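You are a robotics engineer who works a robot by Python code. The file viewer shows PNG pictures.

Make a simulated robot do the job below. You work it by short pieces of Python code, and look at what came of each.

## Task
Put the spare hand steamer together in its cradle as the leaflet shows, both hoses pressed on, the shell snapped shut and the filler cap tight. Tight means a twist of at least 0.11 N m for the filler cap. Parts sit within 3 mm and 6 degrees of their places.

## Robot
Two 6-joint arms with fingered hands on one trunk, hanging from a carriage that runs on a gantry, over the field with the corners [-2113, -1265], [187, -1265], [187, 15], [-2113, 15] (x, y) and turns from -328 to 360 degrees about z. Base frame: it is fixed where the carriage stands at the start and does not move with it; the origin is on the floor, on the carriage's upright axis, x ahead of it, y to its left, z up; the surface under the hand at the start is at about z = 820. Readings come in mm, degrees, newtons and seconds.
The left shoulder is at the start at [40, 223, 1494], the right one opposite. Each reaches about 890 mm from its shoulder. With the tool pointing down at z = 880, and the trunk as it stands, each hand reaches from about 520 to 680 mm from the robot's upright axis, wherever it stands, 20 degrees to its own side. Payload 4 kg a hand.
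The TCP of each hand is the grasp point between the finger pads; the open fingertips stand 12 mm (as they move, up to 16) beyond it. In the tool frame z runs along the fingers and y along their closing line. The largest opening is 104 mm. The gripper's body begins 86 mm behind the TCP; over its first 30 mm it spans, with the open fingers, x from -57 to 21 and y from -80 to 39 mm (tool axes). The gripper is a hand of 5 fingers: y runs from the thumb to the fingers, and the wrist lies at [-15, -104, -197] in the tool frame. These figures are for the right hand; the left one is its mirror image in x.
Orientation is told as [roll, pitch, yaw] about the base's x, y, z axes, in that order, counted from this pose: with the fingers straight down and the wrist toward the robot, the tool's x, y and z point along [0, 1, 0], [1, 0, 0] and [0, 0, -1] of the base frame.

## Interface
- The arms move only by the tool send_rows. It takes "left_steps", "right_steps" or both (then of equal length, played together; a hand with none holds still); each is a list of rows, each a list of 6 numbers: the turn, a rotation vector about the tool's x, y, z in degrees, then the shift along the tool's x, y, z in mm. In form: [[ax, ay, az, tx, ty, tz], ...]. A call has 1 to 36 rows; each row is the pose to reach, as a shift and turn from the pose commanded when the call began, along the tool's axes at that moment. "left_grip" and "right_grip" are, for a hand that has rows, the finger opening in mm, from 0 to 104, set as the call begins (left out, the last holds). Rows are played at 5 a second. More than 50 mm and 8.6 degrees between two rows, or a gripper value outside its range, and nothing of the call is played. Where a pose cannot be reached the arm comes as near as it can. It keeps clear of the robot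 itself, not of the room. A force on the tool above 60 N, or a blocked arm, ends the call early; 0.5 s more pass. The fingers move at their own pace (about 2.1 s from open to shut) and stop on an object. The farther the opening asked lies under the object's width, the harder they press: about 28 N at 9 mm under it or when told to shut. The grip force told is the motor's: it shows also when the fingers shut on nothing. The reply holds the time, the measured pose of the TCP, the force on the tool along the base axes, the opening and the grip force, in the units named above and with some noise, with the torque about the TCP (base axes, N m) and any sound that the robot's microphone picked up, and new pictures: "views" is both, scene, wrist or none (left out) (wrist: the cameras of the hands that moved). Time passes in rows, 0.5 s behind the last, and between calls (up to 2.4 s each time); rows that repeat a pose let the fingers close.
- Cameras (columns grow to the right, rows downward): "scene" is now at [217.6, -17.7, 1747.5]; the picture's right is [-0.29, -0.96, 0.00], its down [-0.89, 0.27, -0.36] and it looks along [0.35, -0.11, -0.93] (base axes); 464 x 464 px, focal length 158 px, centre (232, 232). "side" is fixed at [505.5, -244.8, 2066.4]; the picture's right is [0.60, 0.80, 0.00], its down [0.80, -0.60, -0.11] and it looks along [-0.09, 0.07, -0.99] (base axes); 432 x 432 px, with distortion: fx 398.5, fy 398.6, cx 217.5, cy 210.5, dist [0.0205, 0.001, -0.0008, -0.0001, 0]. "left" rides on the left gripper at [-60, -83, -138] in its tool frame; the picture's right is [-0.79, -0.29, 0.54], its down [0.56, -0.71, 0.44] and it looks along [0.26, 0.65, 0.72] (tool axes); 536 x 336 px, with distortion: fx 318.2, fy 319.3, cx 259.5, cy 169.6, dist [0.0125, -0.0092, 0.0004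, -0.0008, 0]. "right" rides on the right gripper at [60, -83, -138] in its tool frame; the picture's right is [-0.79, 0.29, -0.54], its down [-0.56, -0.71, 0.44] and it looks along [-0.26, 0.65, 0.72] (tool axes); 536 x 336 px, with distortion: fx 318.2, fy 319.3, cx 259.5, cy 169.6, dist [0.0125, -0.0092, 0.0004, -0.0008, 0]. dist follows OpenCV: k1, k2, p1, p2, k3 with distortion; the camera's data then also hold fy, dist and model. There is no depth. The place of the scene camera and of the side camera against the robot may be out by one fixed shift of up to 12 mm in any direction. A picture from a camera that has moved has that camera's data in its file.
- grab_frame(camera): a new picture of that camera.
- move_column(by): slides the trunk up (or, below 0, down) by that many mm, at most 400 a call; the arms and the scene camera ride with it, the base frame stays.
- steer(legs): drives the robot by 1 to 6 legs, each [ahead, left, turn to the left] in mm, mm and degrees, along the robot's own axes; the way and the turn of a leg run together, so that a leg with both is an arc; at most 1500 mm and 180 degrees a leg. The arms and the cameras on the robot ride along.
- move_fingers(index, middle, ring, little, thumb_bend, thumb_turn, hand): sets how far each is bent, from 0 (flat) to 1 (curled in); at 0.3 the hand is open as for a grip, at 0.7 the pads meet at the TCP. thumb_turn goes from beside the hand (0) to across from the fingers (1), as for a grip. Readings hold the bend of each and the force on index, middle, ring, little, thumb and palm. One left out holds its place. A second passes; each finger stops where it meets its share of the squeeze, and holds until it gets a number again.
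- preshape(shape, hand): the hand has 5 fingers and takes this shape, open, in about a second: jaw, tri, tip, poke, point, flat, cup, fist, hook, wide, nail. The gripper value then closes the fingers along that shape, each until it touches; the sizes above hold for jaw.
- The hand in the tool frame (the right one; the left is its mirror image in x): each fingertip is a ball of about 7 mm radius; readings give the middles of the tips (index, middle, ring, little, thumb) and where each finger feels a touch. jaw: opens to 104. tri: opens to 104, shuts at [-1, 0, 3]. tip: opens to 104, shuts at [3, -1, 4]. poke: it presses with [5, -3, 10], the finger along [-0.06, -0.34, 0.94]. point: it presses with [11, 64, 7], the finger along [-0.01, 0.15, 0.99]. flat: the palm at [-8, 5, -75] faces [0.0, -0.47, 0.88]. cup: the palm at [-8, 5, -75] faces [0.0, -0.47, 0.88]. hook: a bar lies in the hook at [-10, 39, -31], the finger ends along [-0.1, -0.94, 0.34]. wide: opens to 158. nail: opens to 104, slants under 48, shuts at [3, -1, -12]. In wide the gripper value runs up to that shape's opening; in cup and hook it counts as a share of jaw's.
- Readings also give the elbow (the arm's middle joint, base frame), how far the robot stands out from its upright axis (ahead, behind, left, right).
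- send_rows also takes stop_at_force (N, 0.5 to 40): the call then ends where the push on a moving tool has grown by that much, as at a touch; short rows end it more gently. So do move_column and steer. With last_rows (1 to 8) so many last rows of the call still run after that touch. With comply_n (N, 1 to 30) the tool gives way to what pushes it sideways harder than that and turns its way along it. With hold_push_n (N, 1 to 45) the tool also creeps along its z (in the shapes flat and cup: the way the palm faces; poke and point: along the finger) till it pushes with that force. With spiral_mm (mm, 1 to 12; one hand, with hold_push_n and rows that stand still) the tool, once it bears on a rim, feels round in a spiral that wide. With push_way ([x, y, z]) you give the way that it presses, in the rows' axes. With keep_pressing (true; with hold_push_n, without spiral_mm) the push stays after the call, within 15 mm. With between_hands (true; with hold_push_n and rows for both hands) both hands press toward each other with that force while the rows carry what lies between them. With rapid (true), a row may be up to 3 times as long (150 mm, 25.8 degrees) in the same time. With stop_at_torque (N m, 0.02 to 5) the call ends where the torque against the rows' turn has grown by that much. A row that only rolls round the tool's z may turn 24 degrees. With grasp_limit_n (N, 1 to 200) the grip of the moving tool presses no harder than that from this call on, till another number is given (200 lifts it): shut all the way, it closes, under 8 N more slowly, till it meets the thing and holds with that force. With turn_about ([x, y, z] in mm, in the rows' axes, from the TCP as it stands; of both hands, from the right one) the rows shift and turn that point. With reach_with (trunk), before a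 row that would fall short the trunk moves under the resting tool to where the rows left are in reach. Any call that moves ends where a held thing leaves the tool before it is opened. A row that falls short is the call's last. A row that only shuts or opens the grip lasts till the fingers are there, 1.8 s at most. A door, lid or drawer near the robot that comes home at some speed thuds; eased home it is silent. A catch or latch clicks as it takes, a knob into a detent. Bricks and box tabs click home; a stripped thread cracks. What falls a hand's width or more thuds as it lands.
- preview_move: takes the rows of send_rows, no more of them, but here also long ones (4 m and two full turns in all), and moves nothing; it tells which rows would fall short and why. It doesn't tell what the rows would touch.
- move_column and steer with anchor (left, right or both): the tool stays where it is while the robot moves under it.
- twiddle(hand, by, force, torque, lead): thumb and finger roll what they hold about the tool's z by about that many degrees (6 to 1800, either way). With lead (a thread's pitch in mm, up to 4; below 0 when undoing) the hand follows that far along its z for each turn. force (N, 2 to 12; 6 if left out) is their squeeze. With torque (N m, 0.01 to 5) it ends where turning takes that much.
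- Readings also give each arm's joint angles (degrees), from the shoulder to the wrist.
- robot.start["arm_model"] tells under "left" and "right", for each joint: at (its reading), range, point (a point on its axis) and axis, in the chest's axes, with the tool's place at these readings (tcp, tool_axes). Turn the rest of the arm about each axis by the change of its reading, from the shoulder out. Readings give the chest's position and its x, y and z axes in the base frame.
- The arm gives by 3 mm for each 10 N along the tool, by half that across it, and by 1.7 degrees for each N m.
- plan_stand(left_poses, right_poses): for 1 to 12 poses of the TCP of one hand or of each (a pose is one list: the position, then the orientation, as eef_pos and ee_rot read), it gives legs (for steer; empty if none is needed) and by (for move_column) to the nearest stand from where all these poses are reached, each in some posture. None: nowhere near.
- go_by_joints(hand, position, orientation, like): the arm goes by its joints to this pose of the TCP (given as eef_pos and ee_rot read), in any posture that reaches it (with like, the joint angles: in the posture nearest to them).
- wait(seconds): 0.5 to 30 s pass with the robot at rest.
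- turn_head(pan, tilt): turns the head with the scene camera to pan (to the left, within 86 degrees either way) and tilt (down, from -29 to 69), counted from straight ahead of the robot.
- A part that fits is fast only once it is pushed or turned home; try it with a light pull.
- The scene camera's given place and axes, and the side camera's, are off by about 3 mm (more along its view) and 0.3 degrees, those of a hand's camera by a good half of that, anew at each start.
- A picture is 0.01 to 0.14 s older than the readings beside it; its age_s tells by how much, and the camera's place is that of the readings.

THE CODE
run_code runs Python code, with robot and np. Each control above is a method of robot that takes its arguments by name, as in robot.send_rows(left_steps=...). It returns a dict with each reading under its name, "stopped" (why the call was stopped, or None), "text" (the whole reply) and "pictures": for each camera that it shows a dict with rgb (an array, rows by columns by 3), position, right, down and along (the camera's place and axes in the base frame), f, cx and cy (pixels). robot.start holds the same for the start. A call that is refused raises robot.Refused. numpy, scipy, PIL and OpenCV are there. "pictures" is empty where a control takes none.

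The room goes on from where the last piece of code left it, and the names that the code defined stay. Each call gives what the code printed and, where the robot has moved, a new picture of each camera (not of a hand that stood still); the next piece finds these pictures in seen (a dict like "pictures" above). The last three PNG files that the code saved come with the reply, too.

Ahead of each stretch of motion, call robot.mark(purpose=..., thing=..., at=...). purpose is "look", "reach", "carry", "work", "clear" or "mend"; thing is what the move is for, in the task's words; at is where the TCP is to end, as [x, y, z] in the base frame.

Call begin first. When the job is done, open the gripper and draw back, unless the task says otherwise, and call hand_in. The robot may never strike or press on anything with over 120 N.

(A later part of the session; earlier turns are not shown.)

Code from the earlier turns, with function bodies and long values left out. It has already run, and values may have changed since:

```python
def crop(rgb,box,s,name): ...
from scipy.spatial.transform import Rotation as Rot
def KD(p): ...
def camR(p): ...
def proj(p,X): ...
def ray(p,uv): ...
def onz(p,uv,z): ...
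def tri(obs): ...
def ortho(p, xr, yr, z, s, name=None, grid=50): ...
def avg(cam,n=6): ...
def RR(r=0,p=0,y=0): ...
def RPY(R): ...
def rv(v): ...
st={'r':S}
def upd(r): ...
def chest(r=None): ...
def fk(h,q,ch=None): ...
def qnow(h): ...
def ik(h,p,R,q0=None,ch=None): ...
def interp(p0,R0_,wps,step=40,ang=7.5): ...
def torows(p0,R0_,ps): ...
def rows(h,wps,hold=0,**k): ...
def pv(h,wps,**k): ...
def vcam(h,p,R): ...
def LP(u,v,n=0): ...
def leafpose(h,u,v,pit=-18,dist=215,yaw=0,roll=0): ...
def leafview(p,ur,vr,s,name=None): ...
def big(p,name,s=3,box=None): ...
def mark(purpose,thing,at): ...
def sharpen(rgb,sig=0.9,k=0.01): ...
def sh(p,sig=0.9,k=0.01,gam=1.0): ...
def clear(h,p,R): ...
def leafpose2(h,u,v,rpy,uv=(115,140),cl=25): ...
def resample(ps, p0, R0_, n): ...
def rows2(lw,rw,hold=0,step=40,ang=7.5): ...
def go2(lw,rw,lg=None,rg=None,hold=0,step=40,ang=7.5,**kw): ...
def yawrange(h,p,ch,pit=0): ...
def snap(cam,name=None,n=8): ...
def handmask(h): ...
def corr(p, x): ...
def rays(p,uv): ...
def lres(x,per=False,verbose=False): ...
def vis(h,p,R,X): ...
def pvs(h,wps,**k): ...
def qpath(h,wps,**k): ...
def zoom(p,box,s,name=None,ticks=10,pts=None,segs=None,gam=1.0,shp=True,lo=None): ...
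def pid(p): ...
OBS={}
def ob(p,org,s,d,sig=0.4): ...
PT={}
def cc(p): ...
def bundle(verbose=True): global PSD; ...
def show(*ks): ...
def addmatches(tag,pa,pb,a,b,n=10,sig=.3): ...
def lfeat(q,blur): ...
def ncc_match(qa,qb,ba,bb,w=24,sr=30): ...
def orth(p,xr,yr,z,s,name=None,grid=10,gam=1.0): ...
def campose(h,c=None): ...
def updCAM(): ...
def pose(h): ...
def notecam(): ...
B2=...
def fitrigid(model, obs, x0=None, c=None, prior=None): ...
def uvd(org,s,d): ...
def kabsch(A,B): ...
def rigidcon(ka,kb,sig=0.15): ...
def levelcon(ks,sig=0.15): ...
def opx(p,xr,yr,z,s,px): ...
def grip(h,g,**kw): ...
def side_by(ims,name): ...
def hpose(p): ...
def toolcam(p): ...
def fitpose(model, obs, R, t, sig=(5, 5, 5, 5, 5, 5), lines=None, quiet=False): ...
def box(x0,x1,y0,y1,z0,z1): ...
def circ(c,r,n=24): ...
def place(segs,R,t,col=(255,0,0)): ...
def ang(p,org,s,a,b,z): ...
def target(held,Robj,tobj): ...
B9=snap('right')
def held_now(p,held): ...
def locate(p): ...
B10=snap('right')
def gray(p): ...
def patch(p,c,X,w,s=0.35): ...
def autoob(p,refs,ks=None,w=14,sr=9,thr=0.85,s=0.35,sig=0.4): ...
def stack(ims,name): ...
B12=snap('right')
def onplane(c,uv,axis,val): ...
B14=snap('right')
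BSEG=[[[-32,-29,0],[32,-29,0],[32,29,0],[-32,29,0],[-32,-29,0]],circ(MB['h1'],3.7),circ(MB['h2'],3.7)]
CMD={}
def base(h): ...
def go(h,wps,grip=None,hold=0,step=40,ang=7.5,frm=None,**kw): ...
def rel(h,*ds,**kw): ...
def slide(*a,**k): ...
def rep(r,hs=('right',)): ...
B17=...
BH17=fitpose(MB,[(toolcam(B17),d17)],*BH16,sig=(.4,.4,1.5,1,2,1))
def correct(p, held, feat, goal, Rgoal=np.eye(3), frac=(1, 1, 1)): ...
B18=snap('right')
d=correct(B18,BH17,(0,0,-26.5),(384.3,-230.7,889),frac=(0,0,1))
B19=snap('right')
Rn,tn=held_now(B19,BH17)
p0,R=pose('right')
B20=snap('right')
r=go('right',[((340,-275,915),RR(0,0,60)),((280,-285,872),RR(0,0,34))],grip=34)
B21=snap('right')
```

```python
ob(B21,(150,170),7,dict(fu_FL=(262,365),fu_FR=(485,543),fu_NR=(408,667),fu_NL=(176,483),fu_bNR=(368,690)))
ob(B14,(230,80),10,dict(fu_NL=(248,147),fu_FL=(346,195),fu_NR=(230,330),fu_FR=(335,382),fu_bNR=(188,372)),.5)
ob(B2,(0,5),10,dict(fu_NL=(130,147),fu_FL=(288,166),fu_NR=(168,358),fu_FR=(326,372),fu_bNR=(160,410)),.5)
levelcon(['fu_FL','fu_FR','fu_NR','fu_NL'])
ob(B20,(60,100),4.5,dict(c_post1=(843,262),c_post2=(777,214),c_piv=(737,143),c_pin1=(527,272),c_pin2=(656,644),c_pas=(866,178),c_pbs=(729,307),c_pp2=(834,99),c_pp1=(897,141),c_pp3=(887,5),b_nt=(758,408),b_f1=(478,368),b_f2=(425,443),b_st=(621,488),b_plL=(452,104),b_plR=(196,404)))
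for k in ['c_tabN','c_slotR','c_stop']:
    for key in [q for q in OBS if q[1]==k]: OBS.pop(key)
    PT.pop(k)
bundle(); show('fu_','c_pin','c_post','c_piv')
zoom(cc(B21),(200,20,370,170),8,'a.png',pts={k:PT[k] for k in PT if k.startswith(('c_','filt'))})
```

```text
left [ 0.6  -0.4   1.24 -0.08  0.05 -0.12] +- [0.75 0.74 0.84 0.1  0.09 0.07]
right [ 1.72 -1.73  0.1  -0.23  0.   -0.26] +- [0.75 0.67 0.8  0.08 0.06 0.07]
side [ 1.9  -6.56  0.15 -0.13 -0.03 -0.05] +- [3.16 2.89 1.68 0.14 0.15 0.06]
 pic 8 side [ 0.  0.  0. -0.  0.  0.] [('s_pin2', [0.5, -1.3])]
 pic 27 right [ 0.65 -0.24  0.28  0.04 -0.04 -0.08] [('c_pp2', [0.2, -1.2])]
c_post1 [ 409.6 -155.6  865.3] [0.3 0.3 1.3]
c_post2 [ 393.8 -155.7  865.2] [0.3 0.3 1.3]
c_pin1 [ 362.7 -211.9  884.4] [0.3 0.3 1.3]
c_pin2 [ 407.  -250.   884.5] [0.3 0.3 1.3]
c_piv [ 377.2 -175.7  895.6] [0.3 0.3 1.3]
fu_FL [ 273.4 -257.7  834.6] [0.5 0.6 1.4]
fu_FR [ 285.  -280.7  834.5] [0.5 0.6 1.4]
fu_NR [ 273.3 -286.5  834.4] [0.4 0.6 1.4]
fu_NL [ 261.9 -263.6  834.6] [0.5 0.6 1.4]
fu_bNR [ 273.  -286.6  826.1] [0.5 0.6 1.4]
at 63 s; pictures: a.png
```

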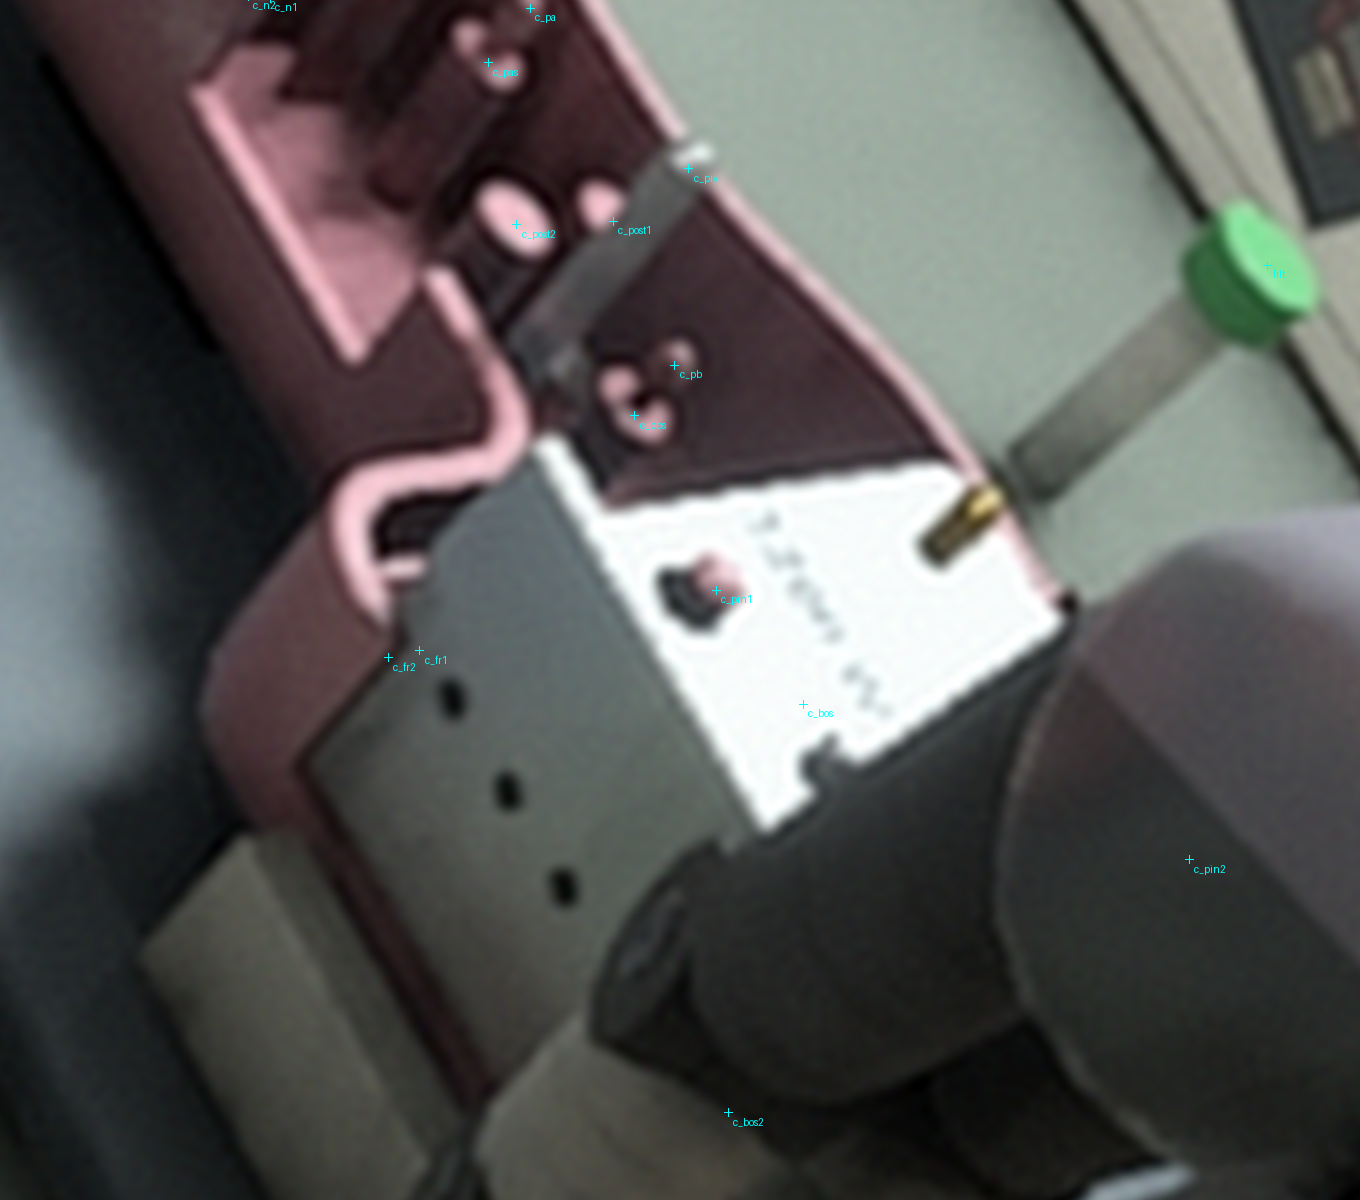

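```python
ob(B21,(200,20),8,dict(c_post2=(513,219),c_piv=(688,160),c_pbs=(634,405),c_pb=(678,357),c_pin1=(716,580),c_pas=(490,55),filt=(1268,259),b_nt=(988,497),b_plL=(545,440),b_f1=(835,757)))
bundle(); show('fu_','b_','c_pin')
F4=np.array([PT['fu_'+k] for k in ['FL','FR','NR','NL']]); cf=F4.mean(0); dv=(F4[0]+F4[3]-F4[1]-F4[2])/2; yf=-np.degrees(np.arctan2(dv[0],dv[1])); print(cf,yf,np.linalg.norm(dv))
Rf=rv([0,0,yf]); Rg=RR(0,0,yf+3); pg=cf+Rg@[1,0,0]+[0,0,0.3]
r=go('right',[(pg+[0,0,16],Rg),(pg,Rg,8)],step=20,grip=27,stop_at_force=5)
B22=snap('right')
FSEG=box(-6.5,6.5,-13,13,-12,0)
zoom(cc(B22),(170,170,310,300),7,'a.png',gam=.8,segs=place(FSEG,Rf,cf)); print(hpose(B22)[0],pg)
```

```text
left [ 0.54 -0.5   1.21 -0.09  0.06 -0.12] +- [0.75 0.72 0.83 0.1  0.09 0.07]
right [ 1.83 -1.89  0.11 -0.25 -0.01 -0.27] +- [0.74 0.66 0.8  0.08 0.06 0.07]
side [ 1.96 -6.57 -0.01 -0.13 -0.04 -0.04] +- [3.15 2.89 1.67 0.14 0.15 0.06]
 pic 8 side [ 0.  0.  0. -0.  0.  0.] [('s_pin2', [0.5, -1.3])]
 pic 27 right [ 0.69 -0.33  0.25  0.04 -0.04 -0.08] [('c_pp2', [0.2, -1.1])]
c_pin1 [ 362.6 -211.8  884.8] [0.3 0.3 1.3]
c_pin2 [ 406.9 -249.9  884.8] [0.3 0.3 1.3]
fu_FL [ 273.4 -258.1  834.9] [0.4 0.4 1.3]
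fu_FR [ 285.  -281.   834.8] [0.4 0.4 1.3]
fu_NR [ 273.3 -286.8  834.7] [0.4 0.4 1.3]
fu_NL [ 261.9 -264.   834.9] [0.4 0.4 1.3]
fu_bNR [ 273.  -286.9  826.3] [0.4 0.4 1.4]
b_nt [ 402.6 -210.6  889.1] [0.4 0.4 1.3]
b_f1 [ 365.  -230.1  884.4] [0.4 0.4 1.3]
b_plL [ 339.9 -201.6  893.6] [0.4 0.4 1.3]
[ 273.38 -272.49  834.82] 26.62770002997747 25.552545330940344
right t 64.9 p [273.4, -270.8, 835.4] rot [-0.1, 0.2, 29.6] F [0.1, 0.1, -0.4] T [-0.01, 0.0, 0.02] open 28.9 gf 0.0 ff [0.0, 0.1, 0.0, 0.0, 0.0, 0.1]
[ 272.78 -271.59  836.55] [ 272.89 -271.62  835.12]
at 65 s; pictures: scene, right, side, a.png
```

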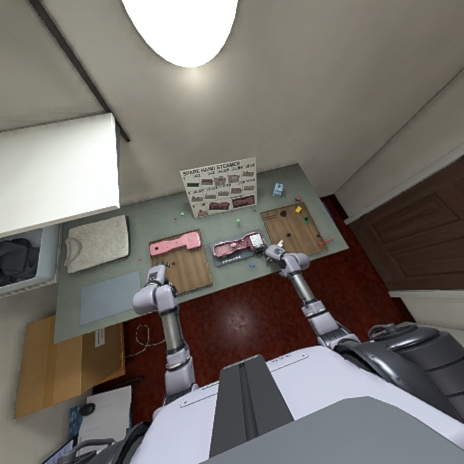

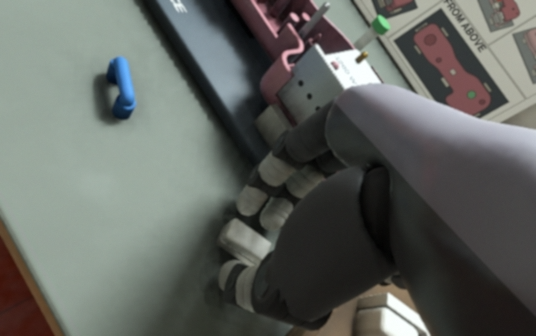

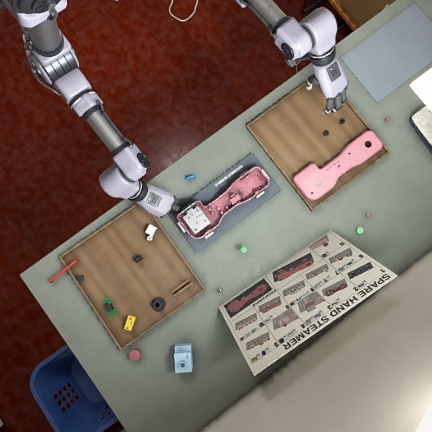

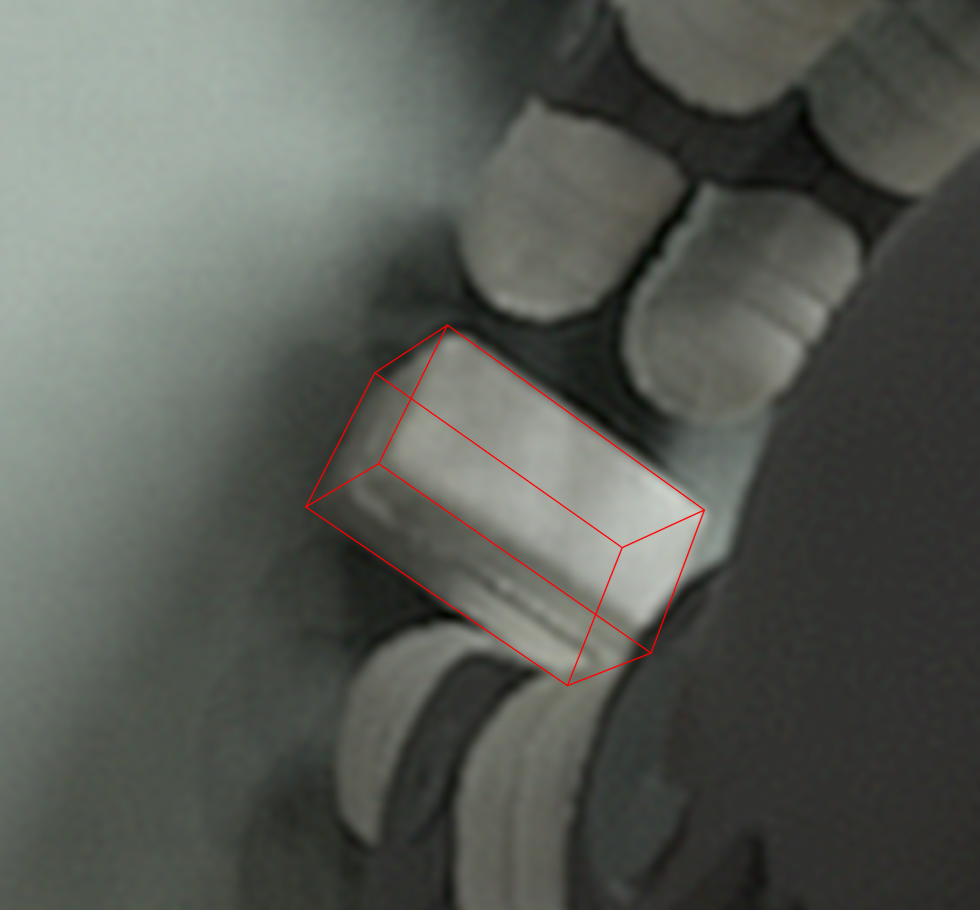

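```python
mark('work','fuse',pg)
r=upd(robot.send_rows(right_steps=[[0,0,0,0,0,1.6]]*6,right_grip=0,grasp_limit_n=12)); rep(r); print(r['right_fingertips']); CMD.pop('right',None)
B23=snap('right')
t,R=hpose(B23); FH=(R.T@Rf,R.T@(cf-t))
sf=PT['b_f1']+[0,-7.12,0]
pt,Rt=target(FH,np.eye(3),[sf[0],sf[1],912]); print(pt,RPY(Rt))
mark('carry','fuse',[pt[0],pt[1],893])
p0,R=base('right')
r=go('right',[(p0+[0,0,20],R,20),(p0+[12,8,62],rv([0,0,-7])@R),((325,-245,922),RR(0,0,10)),(pt,Rt)],step=30)
B24=snap('right'); Rn,tn=held_now(B24,FH)
bp=lambda: {k[2:]:PT[k] for k in PT if k.startswith(('c_','b_'))}
side_by([zoom(cc(B23),(190,180,290,290),6,gam=.8,segs=place(FSEG,Rf,cf)),zoom(cc(B24),(120,110,310,320),5.5,gam=.8,segs=place(FSEG,Rn,tn),pts=bp())],'a.png')
```

```text
right t 66.6 p [272.6, -270.9, 832.2] rot [-0.2, 0.2, 29.6] F [0.7, 0.2, 0.4] T [0.0, 0.01, 0.01] open 5.9 gf 11.9 ff [7.6, 5.1, 0.0, 0.1, 12.7, 0.0]
[[5.9, 8.2, 4.7], [-10.2, 8.7, 3.7], [-26.0, -6.0, -59.1], [-42.8, -10.0, -65.1], [0.2, -14.2, 2.5]]
[ 365.6  -235.61  910.73] [-0.04  0.13  3.05]
right t 68.7 p [368.5, -233.3, 910.2] rot [-0.1, 0.0, 3.0] F [0.1, 0.9, 0.4] T [0.02, -0.03, 0.01] open 4.8 gf 11.8 ff [7.4, 5.0, 0.0, 0.0, 12.5, 0.0]
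at 69 s; pictures: scene, right, side, a.png
```

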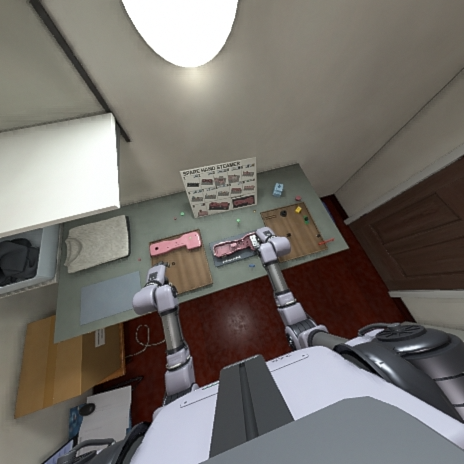

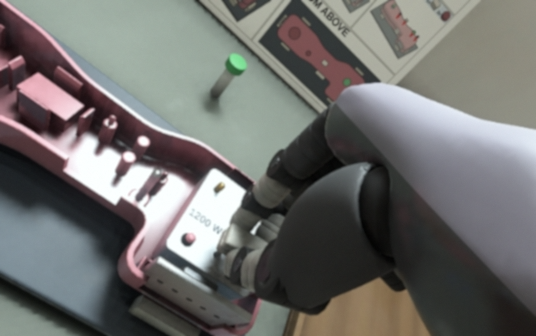

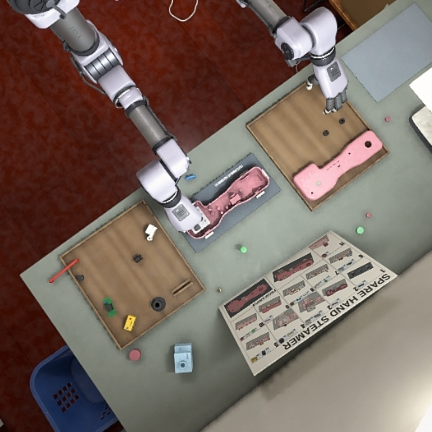

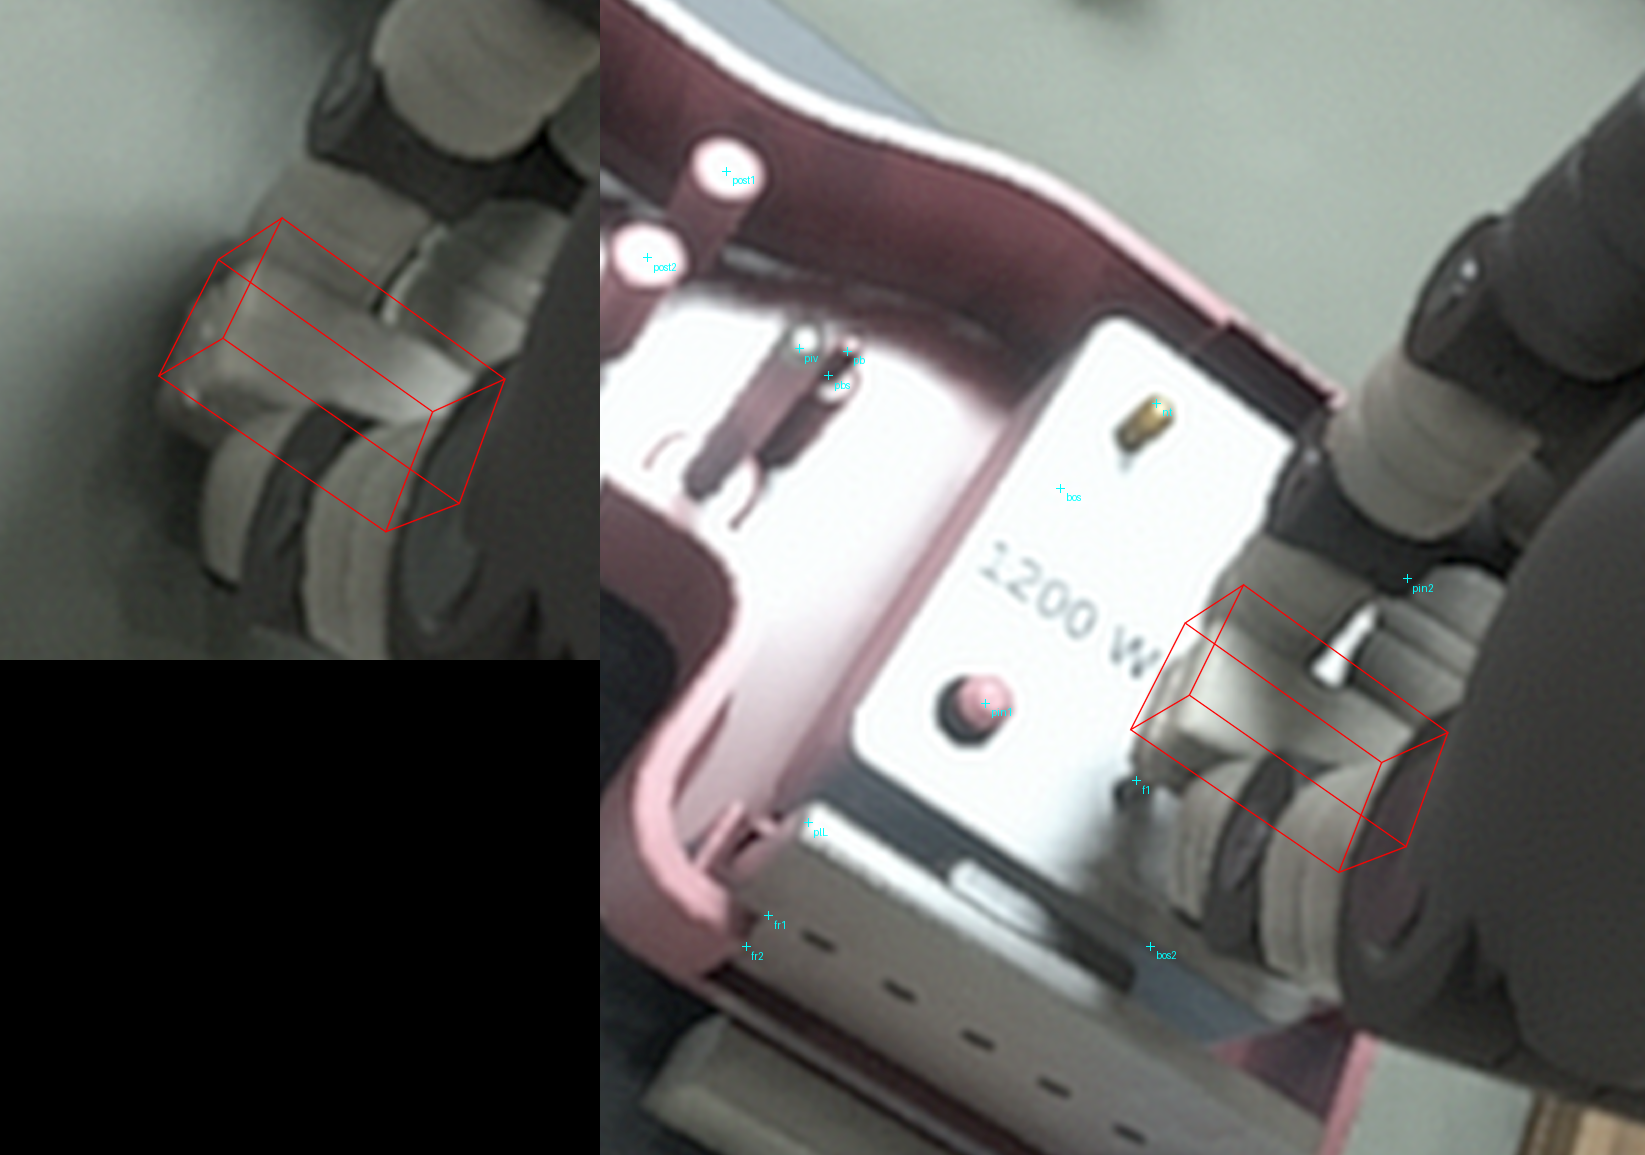

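```python
B24b=snap('right',n=24)
autoob(B24b,[B10,B12,B9],ks=['c_post1','c_post2','c_pas','c_pp2','c_n2']); ob(B24b,(120,110),5.5,dict(c_pin1=(386,701),b_nt=(560,410),c_piv=(205,341),b_plL=(212,820),b_f1=(536,782))); locate(B24b)
FH2=(FH[0],FH[1]+[0,-3.2,0])
side_by([zoom(toolcam(p),(205,205,280,275),12,lo=(20,210),segs=place(FSEG,*FH2) if i else None) for i,p in enumerate([B24b,B24b])],'a.png')
side_by([zoom(toolcam(p),(205,205,280,275),12,lo=(20,170)) for p in [B22,B23]],'b.png')
print(st['r']['right_fingertips'])
```

```text
matched ['c_post1', 'c_post2', 'c_pas', 'c_pp2', 'c_n2']
located [-0.1   0.25 -0.18 -0.03  0.   -0.  ] rms 0.35
located [-0.27  0.18  0.04 -0.01  0.01 -0.05] rms 0.55
[[5.6, 8.0, 5.4], [-10.1, 9.2, 2.6], [-26.6, -5.4, -64.8], [-43.5, -7.4, -71.1], [-0.5, -14.8, 2.6]]
at 69 s; pictures: a.png, b.png
```

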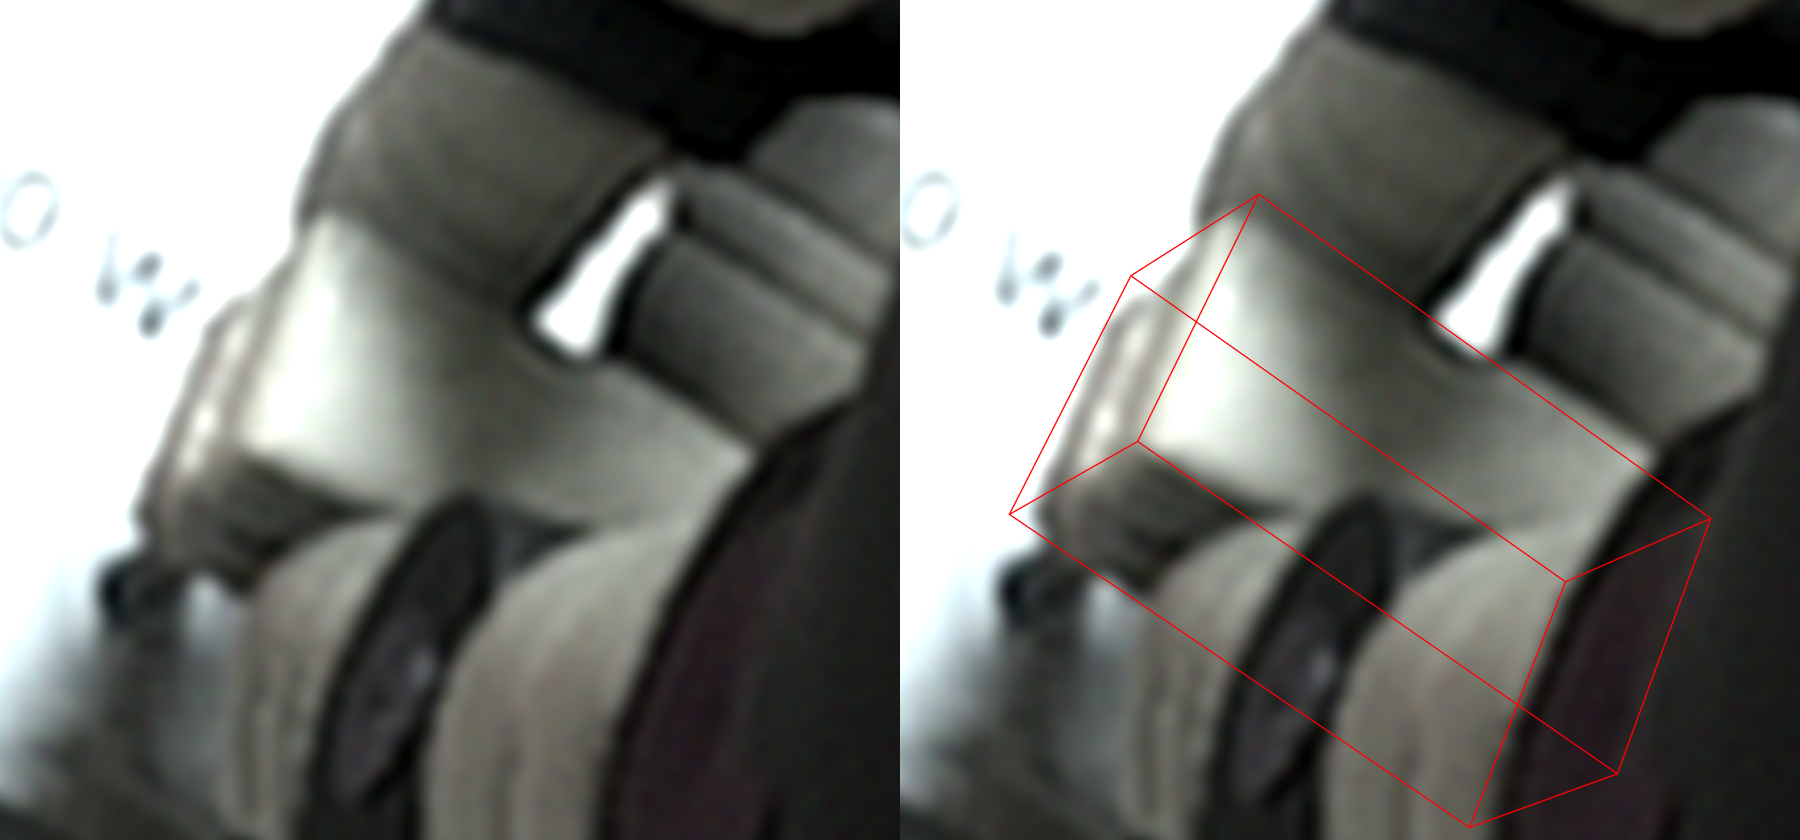

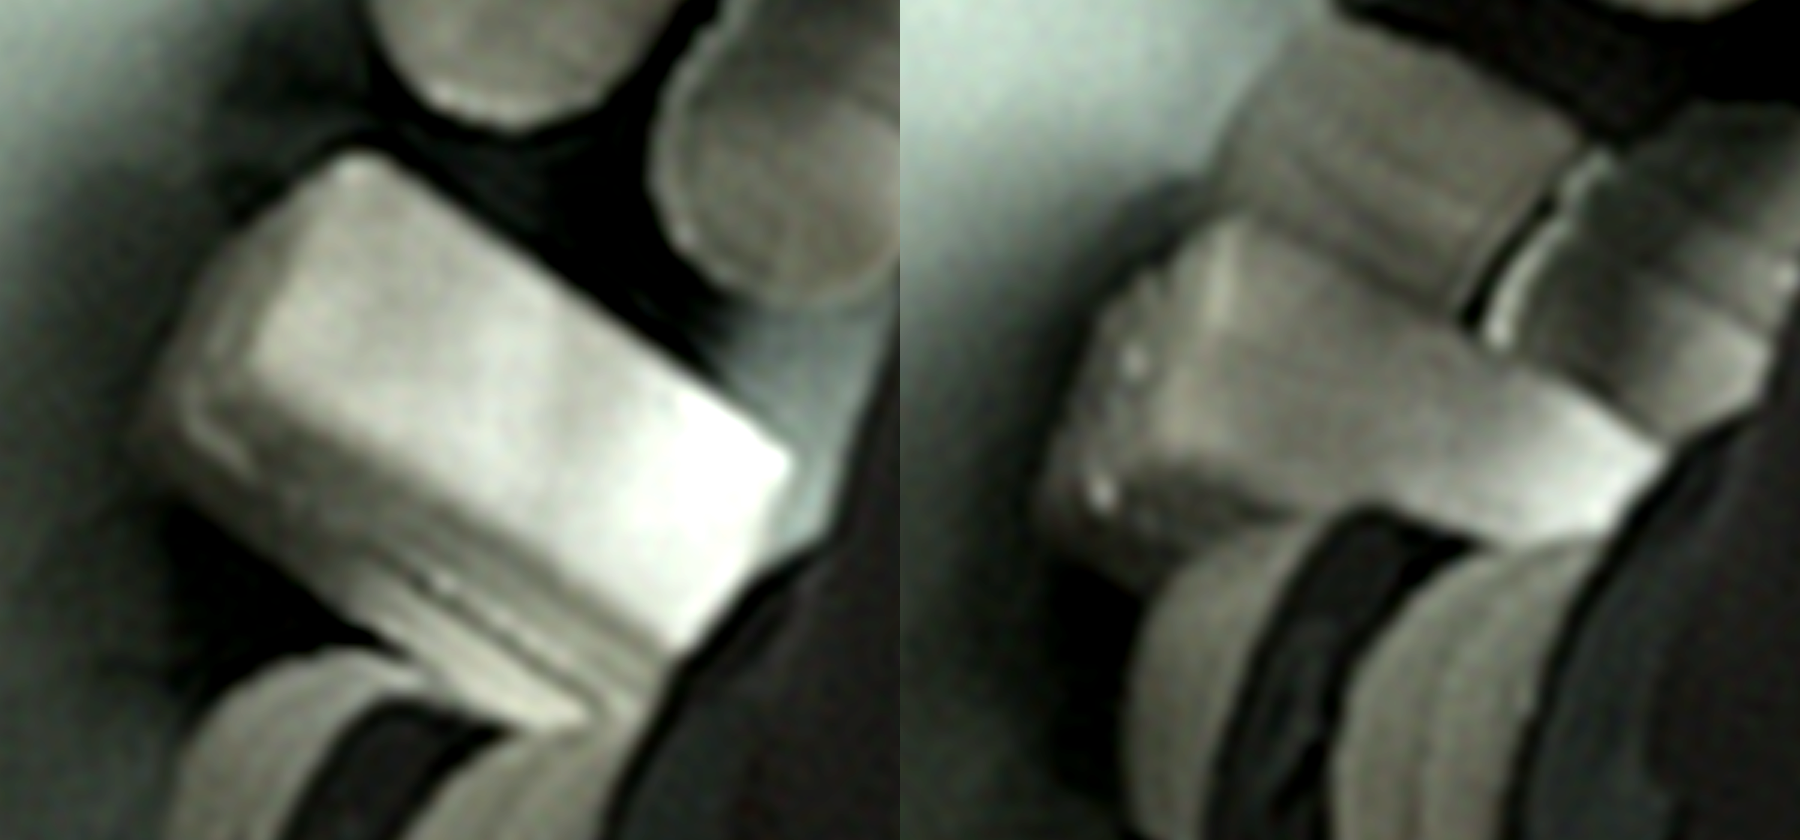

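```python
o=(205,205)
# model points from the picture before the grasp
t22,R22=hpose(B22); c22=cc(B22)
raw={k:onz(c22,np.array(o)+np.array(v)/12,cf[2]+dz) for k,(v,dz) in dict(FL=((350,160),0),NL=((255,365),0),bNL=((125,450),-11),FR=((792,460),0),NR=((680,655),0),e1=((385,158),0),e2=((770,435),0)).items()}
c0=np.mean([raw[k] for k in ['FL','NL','FR','NR']],0); print('seen centre',c0,cf, 'edge yaw',-np.degrees(np.arctan2(*(raw['e1']-raw['e2'])[:2])))
MF={k:Rf.T@(v-c0) for k,v in raw.items()}; print({k:v.round(1) for k,v in MF.items()})
d=uvd(o,12,dict(FL=(328,220),NL=(243,440),bNL=(135,525)))
ln=[(toolcam(B24b),MF['e1'],MF['e2'],[np.array(o)+np.array(v)/12 for v in [(370,228),(548,335),(620,372),(752,452)]])]
FH3=fitpose(MF,[(toolcam(B24b),d)],*FH2,sig=(1.5,1.5,.6,1,1,6),lines=ln)
print(FH3[1])
d=correct(B24b,FH3,(0,0,-12),(sf[0],sf[1],887.5),frac=(0,0,1))
zoom(toolcam(B24b),(205,205,280,275),10,'a.png',lo=(20,210),segs=place(FSEG,*FH3))
```

```text
seen centre [ 273.75 -272.44  834.82] [ 273.38 -272.49  834.82] edge yaw 26.646932391633108
{'FL': array([ 5.3, 12.5,  0. ]), 'NL': array([-5.8, 12.2,  0. ]), 'bNL': array([ -6.8,  12.5, -11. ]), 'FR': array([  6. , -13.3,   0. ]), 'NR': array([ -5.5, -11.4,   0. ]), 'e1': array([ 6.4, 11. ,  0. ]), 'e2': array([  6.4, -11.8,   0. ])}
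fit [ 0.59  0.55  0.43 -0.13 -1.1  -3.58] +- [0.27 0.38 0.62 0.86 1.08 0.83] res px [ 0.2  0.1  0.1  0.2 -1.5  0.4  0.7  0.5 -0.  -0.2]
[-1.01 -3.34 -0.83]
part point [ 364.7  -234.88  900.23] turn [ 0.    0.   -3.58] shift [  0.38  -2.57 -12.73]
at 69 s; pictures: a.png
```

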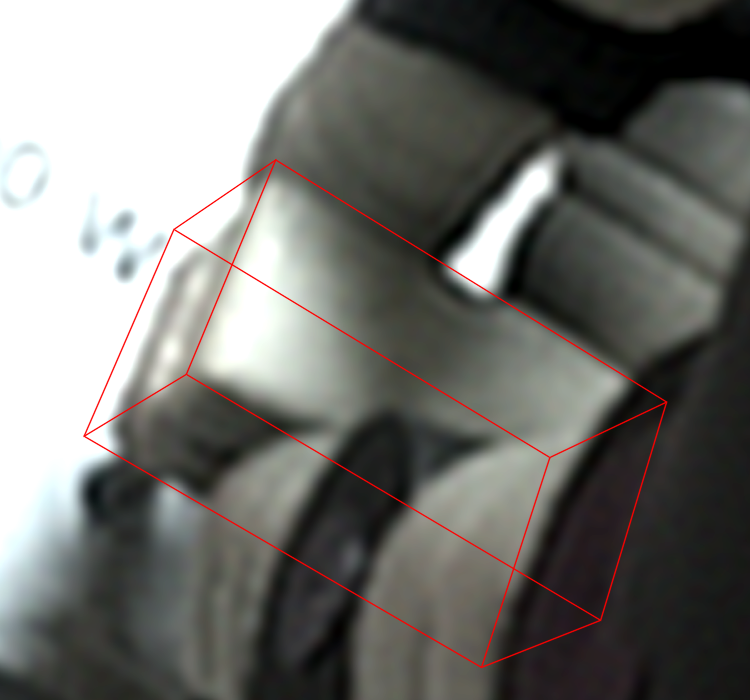

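```python
f2=onz(cc(B20),OBS[(B20['id'],'b_f2')][0],PT['b_f1'][2]); sf=(PT['b_f1']+f2)/2; print(f2,sf)
d=correct(B24b,FH3,(0,0,-12),(sf[0],sf[1],888),frac=(0,0,1))
r=rel('right',d,step=7)
B25=snap('right'); KS=['c_post1','c_post2','c_pas','c_pp2','c_n2','c_pin1','b_nt','b_plL']
autoob(B25,[B24b],ks=KS)
d=correct(B25,FH3,(0,0,-12),(sf[0],sf[1],888),frac=(0,0,1))
```

```text
[ 365.12 -243.86  884.41] [ 365.05 -237.    884.41]
part point [ 364.7  -234.88  900.23] turn [ 0.    0.   -3.58] shift [  0.44  -2.32 -12.23]
right t 69.3 p [367.0, -236.6, 898.9] rot [0.1, 0.0, -0.5] F [0.5, -0.2, -0.4] T [-0.02, 0.01, 0.03] open 4.8 gf 11.7 ff [7.5, 5.1, 0.1, 0.1, 12.6, 0.0]
matched ['c_post1', 'c_post2', 'c_pas', 'c_pp2', 'c_n2', 'c_pin1', 'b_nt', 'b_plL']
located [ 0.38  0.24 -0.64 -0.01  0.02 -0.02] rms 0.58
part point [ 363.61 -238.23  888.  ] turn [ 0.    0.   -0.27] shift [ 1.45  1.22 -0.  ]
at 69 s; pictures: scene, right, side
```

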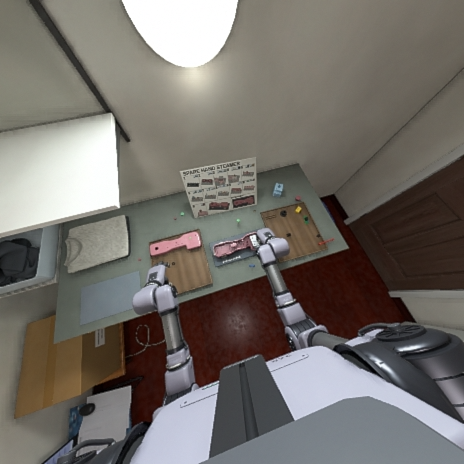

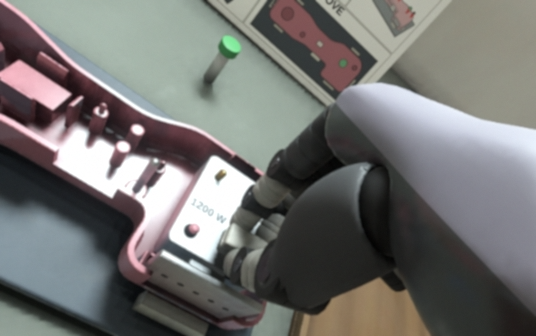

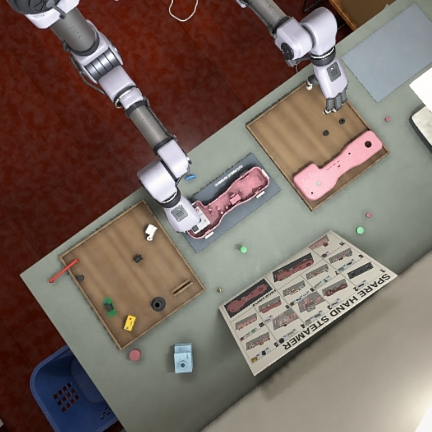

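```python
r=rel('right',(1.3,1.1,-1),(1.3,1.1,-11),step=2.5,stop_at_force=4,comply_n=1.5)
B26=snap('right'); autoob(B26,[B25,B24b],ks=KS)
d=correct(B26,FH3,(0,0,-12),(sf[0],sf[1],880.7),frac=(0,0,1))
zoom(cc(B26),(160,170,290,300),8,'a.png',gam=.8)
```

```text
STOPPED: stopped in row 4 (right hand): the force on the tool changed by as much as was asked; the commanded pose now l
right t 70.4 p [369.3, -236.6, 897.7] rot [0.0, 0.0, -0.3] F [0.4, -0.8, 1.9] T [0.01, 0.02, 0.01] open 4.7 gf 11.6 ff [8.1, 5.2, 0.1, 0.0, 13.2, 0.2]
matched ['c_post1', 'c_post2', 'c_pas', 'c_pp2', 'c_n2', 'c_pin1', 'b_nt', 'b_plL']
located [ 0.45  0.58  0.1  -0.04  0.05 -0.04] rms 0.55
part point [ 364.56 -238.2   887.71] turn [ 0.    0.   -0.28] shift [ 0.51  1.19 -7.01]
at 70 s; pictures: scene, side, a.png
```

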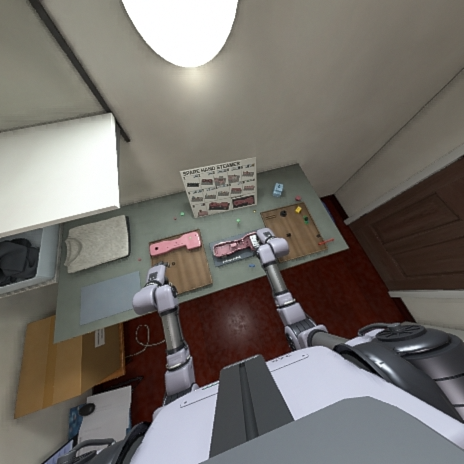

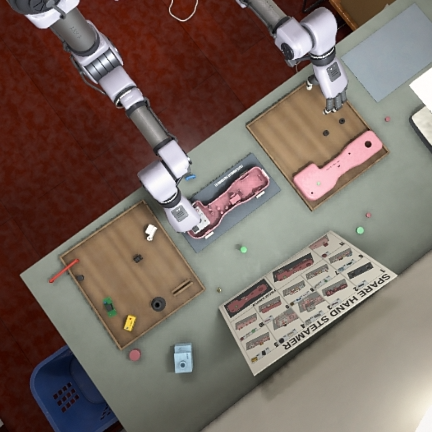

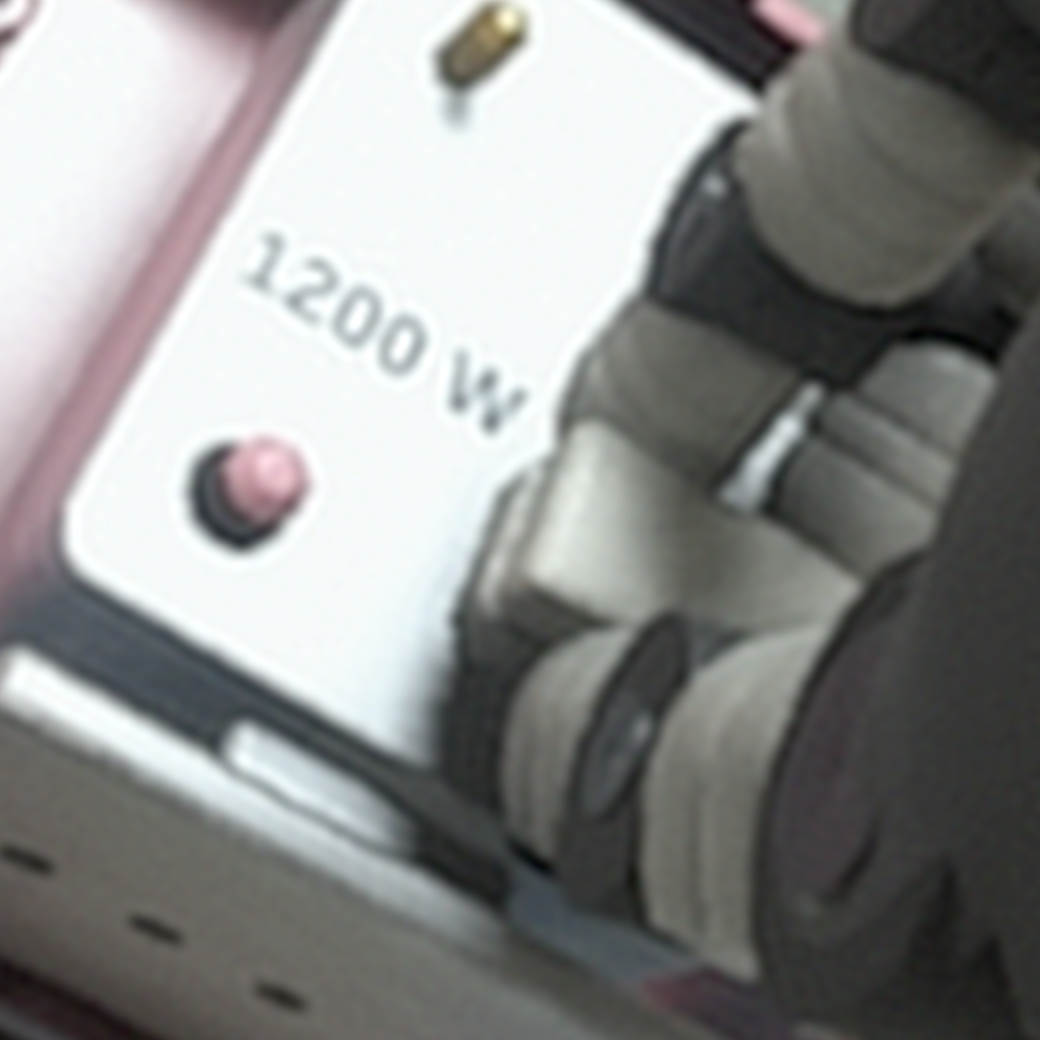

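```python
mark('work','fuse',pose('right')[0]+[0,1,-4])
r=upd(robot.send_rows(right_steps=[[0,0,0,1.1,0.4,0]]*5,hold_push_n=8,spiral_mm=2.5)); rep(r); CMD.pop('right',None)
B27=snap('right'); autoob(B27,[B26,B25],ks=KS)
d=correct(B27,FH3,(0,0,-14.5),(sf[0],sf[1],880.7),frac=(0,0,1))
zoom(cc(B27),(160,170,290,300),7,'a.png',gam=.8)
```

```text
STOPPED: stopped in row 5 (right hand): it sank and bears again, or is held from two sides; the commanded pose is now t
right t 73.3 p [368.4, -235.3, 892.8] rot [0.0, -0.5, -0.4] F [-1.3, 0.3, 2.0] T [0.04, 0.0, -0.04] open 4.2 gf 12.1 ff [7.8, 4.7, 0.0, 0.0, 13.0, 0.0]
  | the right tool went since the first touch: [-0.5, 0.7, -3.6] / heard: snap
matched ['c_post1', 'c_post2', 'c_pas', 'c_pp2', 'c_n2', 'c_pin1', 'b_nt', 'b_plL']
located [ 0.21  0.23  0.17 -0.02  0.03 -0.04] rms 0.47
part point [ 364.58 -236.77  880.45] turn [ 0.    0.   -0.08] shift [ 0.48 -0.23  0.25]
at 73 s; pictures: scene, right, side, a.png
```

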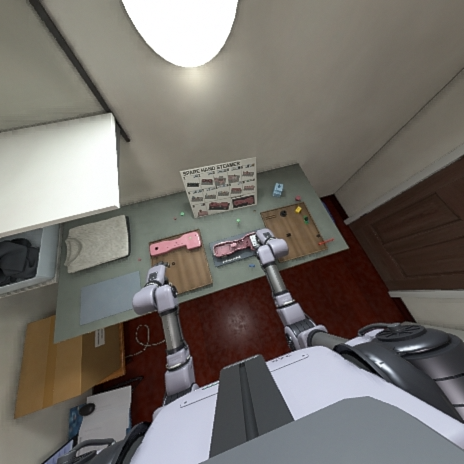

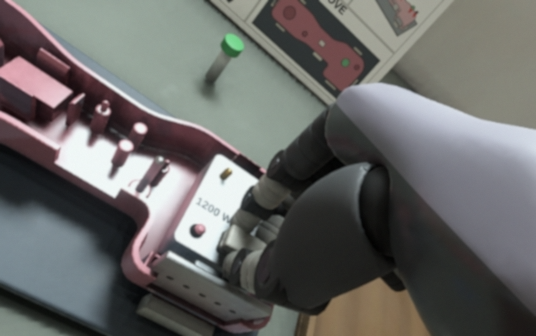

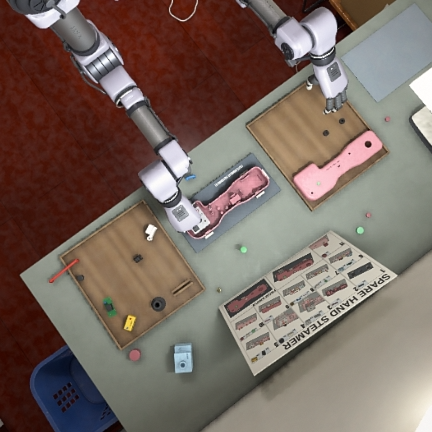

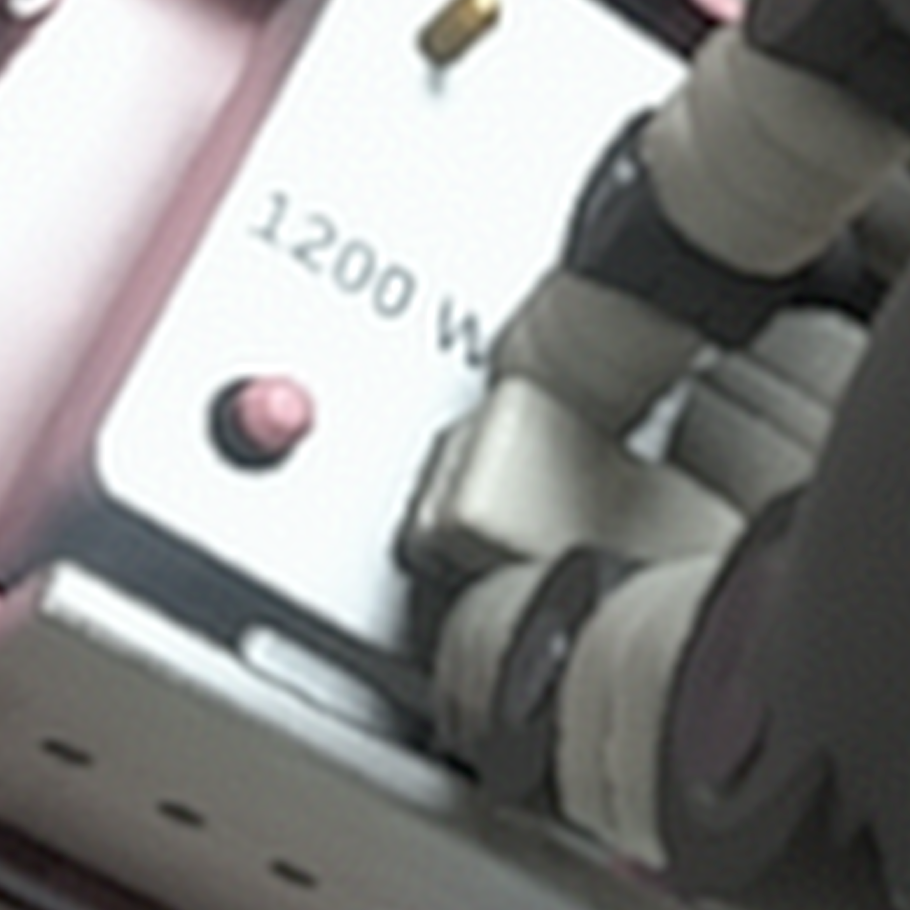

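```python
p0,R=pose('right'); mark('clear','fuse',p0+[0,0,35])
r=upd(robot.send_rows(right_steps=[[0,0,0,0,0.7,0]]*3,right_grip=17,grasp_limit_n=200)); rep(r); print(r['right_fingertips'])
r=rel('right',(0.5,0,14),(0,-30,42),step=20)
B28=snap('right'); autoob(B28,[B27,B24b],ks=KS)
zoom(cc(B28),(100,130,290,320),5,'a.png',gam=.9,segs=place(box(-6.5,6.5,-13,13,-14.5,0),np.eye(3),np.array([sf[0],sf[1],895])))
for y in (0,30,60,90): print(y,ik('right',np.array([308,-615,840.]),RR(0,0,y)))
orth(snap('side'),(230,470),(-720,-540),838,5,'b.png')
```

```text
right t 75.2 p [368.6, -235.5, 892.9] rot [0.0, -0.5, -0.4] F [0.4, 0.0, 1.6] T [-0.03, -0.04, -0.01] open 20.3 gf 0.0 ff [1.9, 0.1, 0.0, 0.0, 0.7, 0.0]
[[7.3, 15.9, 4.2], [-10.4, 15.3, 3.2], [-25.2, -7.2, -56.6], [-42.4, -10.4, -62.0], [-0.5, -19.2, 3.4]]
right t 76.5 p [368.1, -265.5, 934.7] rot [0.0, -0.5, -0.4] F [0.4, 0.2, 0.3] T [0.01, -0.01, -0.03] open 16.1 gf 0.1 ff [0.0, 0.0, 0.0, 0.1, 0.0, 0.0]
matched ['c_post1', 'c_post2', 'c_pas', 'c_pin1', 'b_nt']
located [-0.17  0.5   0.21 -0.04  0.02  0.01] rms 0.56
0 (array([  6.82,  39.92,  42.7 ,  81.95, -34.24, -57.67]), np.float64(2.6473414941835967e-12))
30 (array([ 21.87,  40.96,  21.76,  87.78, -53.48, -99.39]), np.float64(21.05366490565657))
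60 (array([  25.28,   40.32,   21.65,   77.02,  -65.77, -119.  ]), np.float64(47.280856401302565))
90 (array([  29.23,   37.91,   20.96,   61.76,  -75.5 , -139.43]), np.float64(65.92056895059986))
at 77 s; pictures: scene, right, side, a.png, b.png
```

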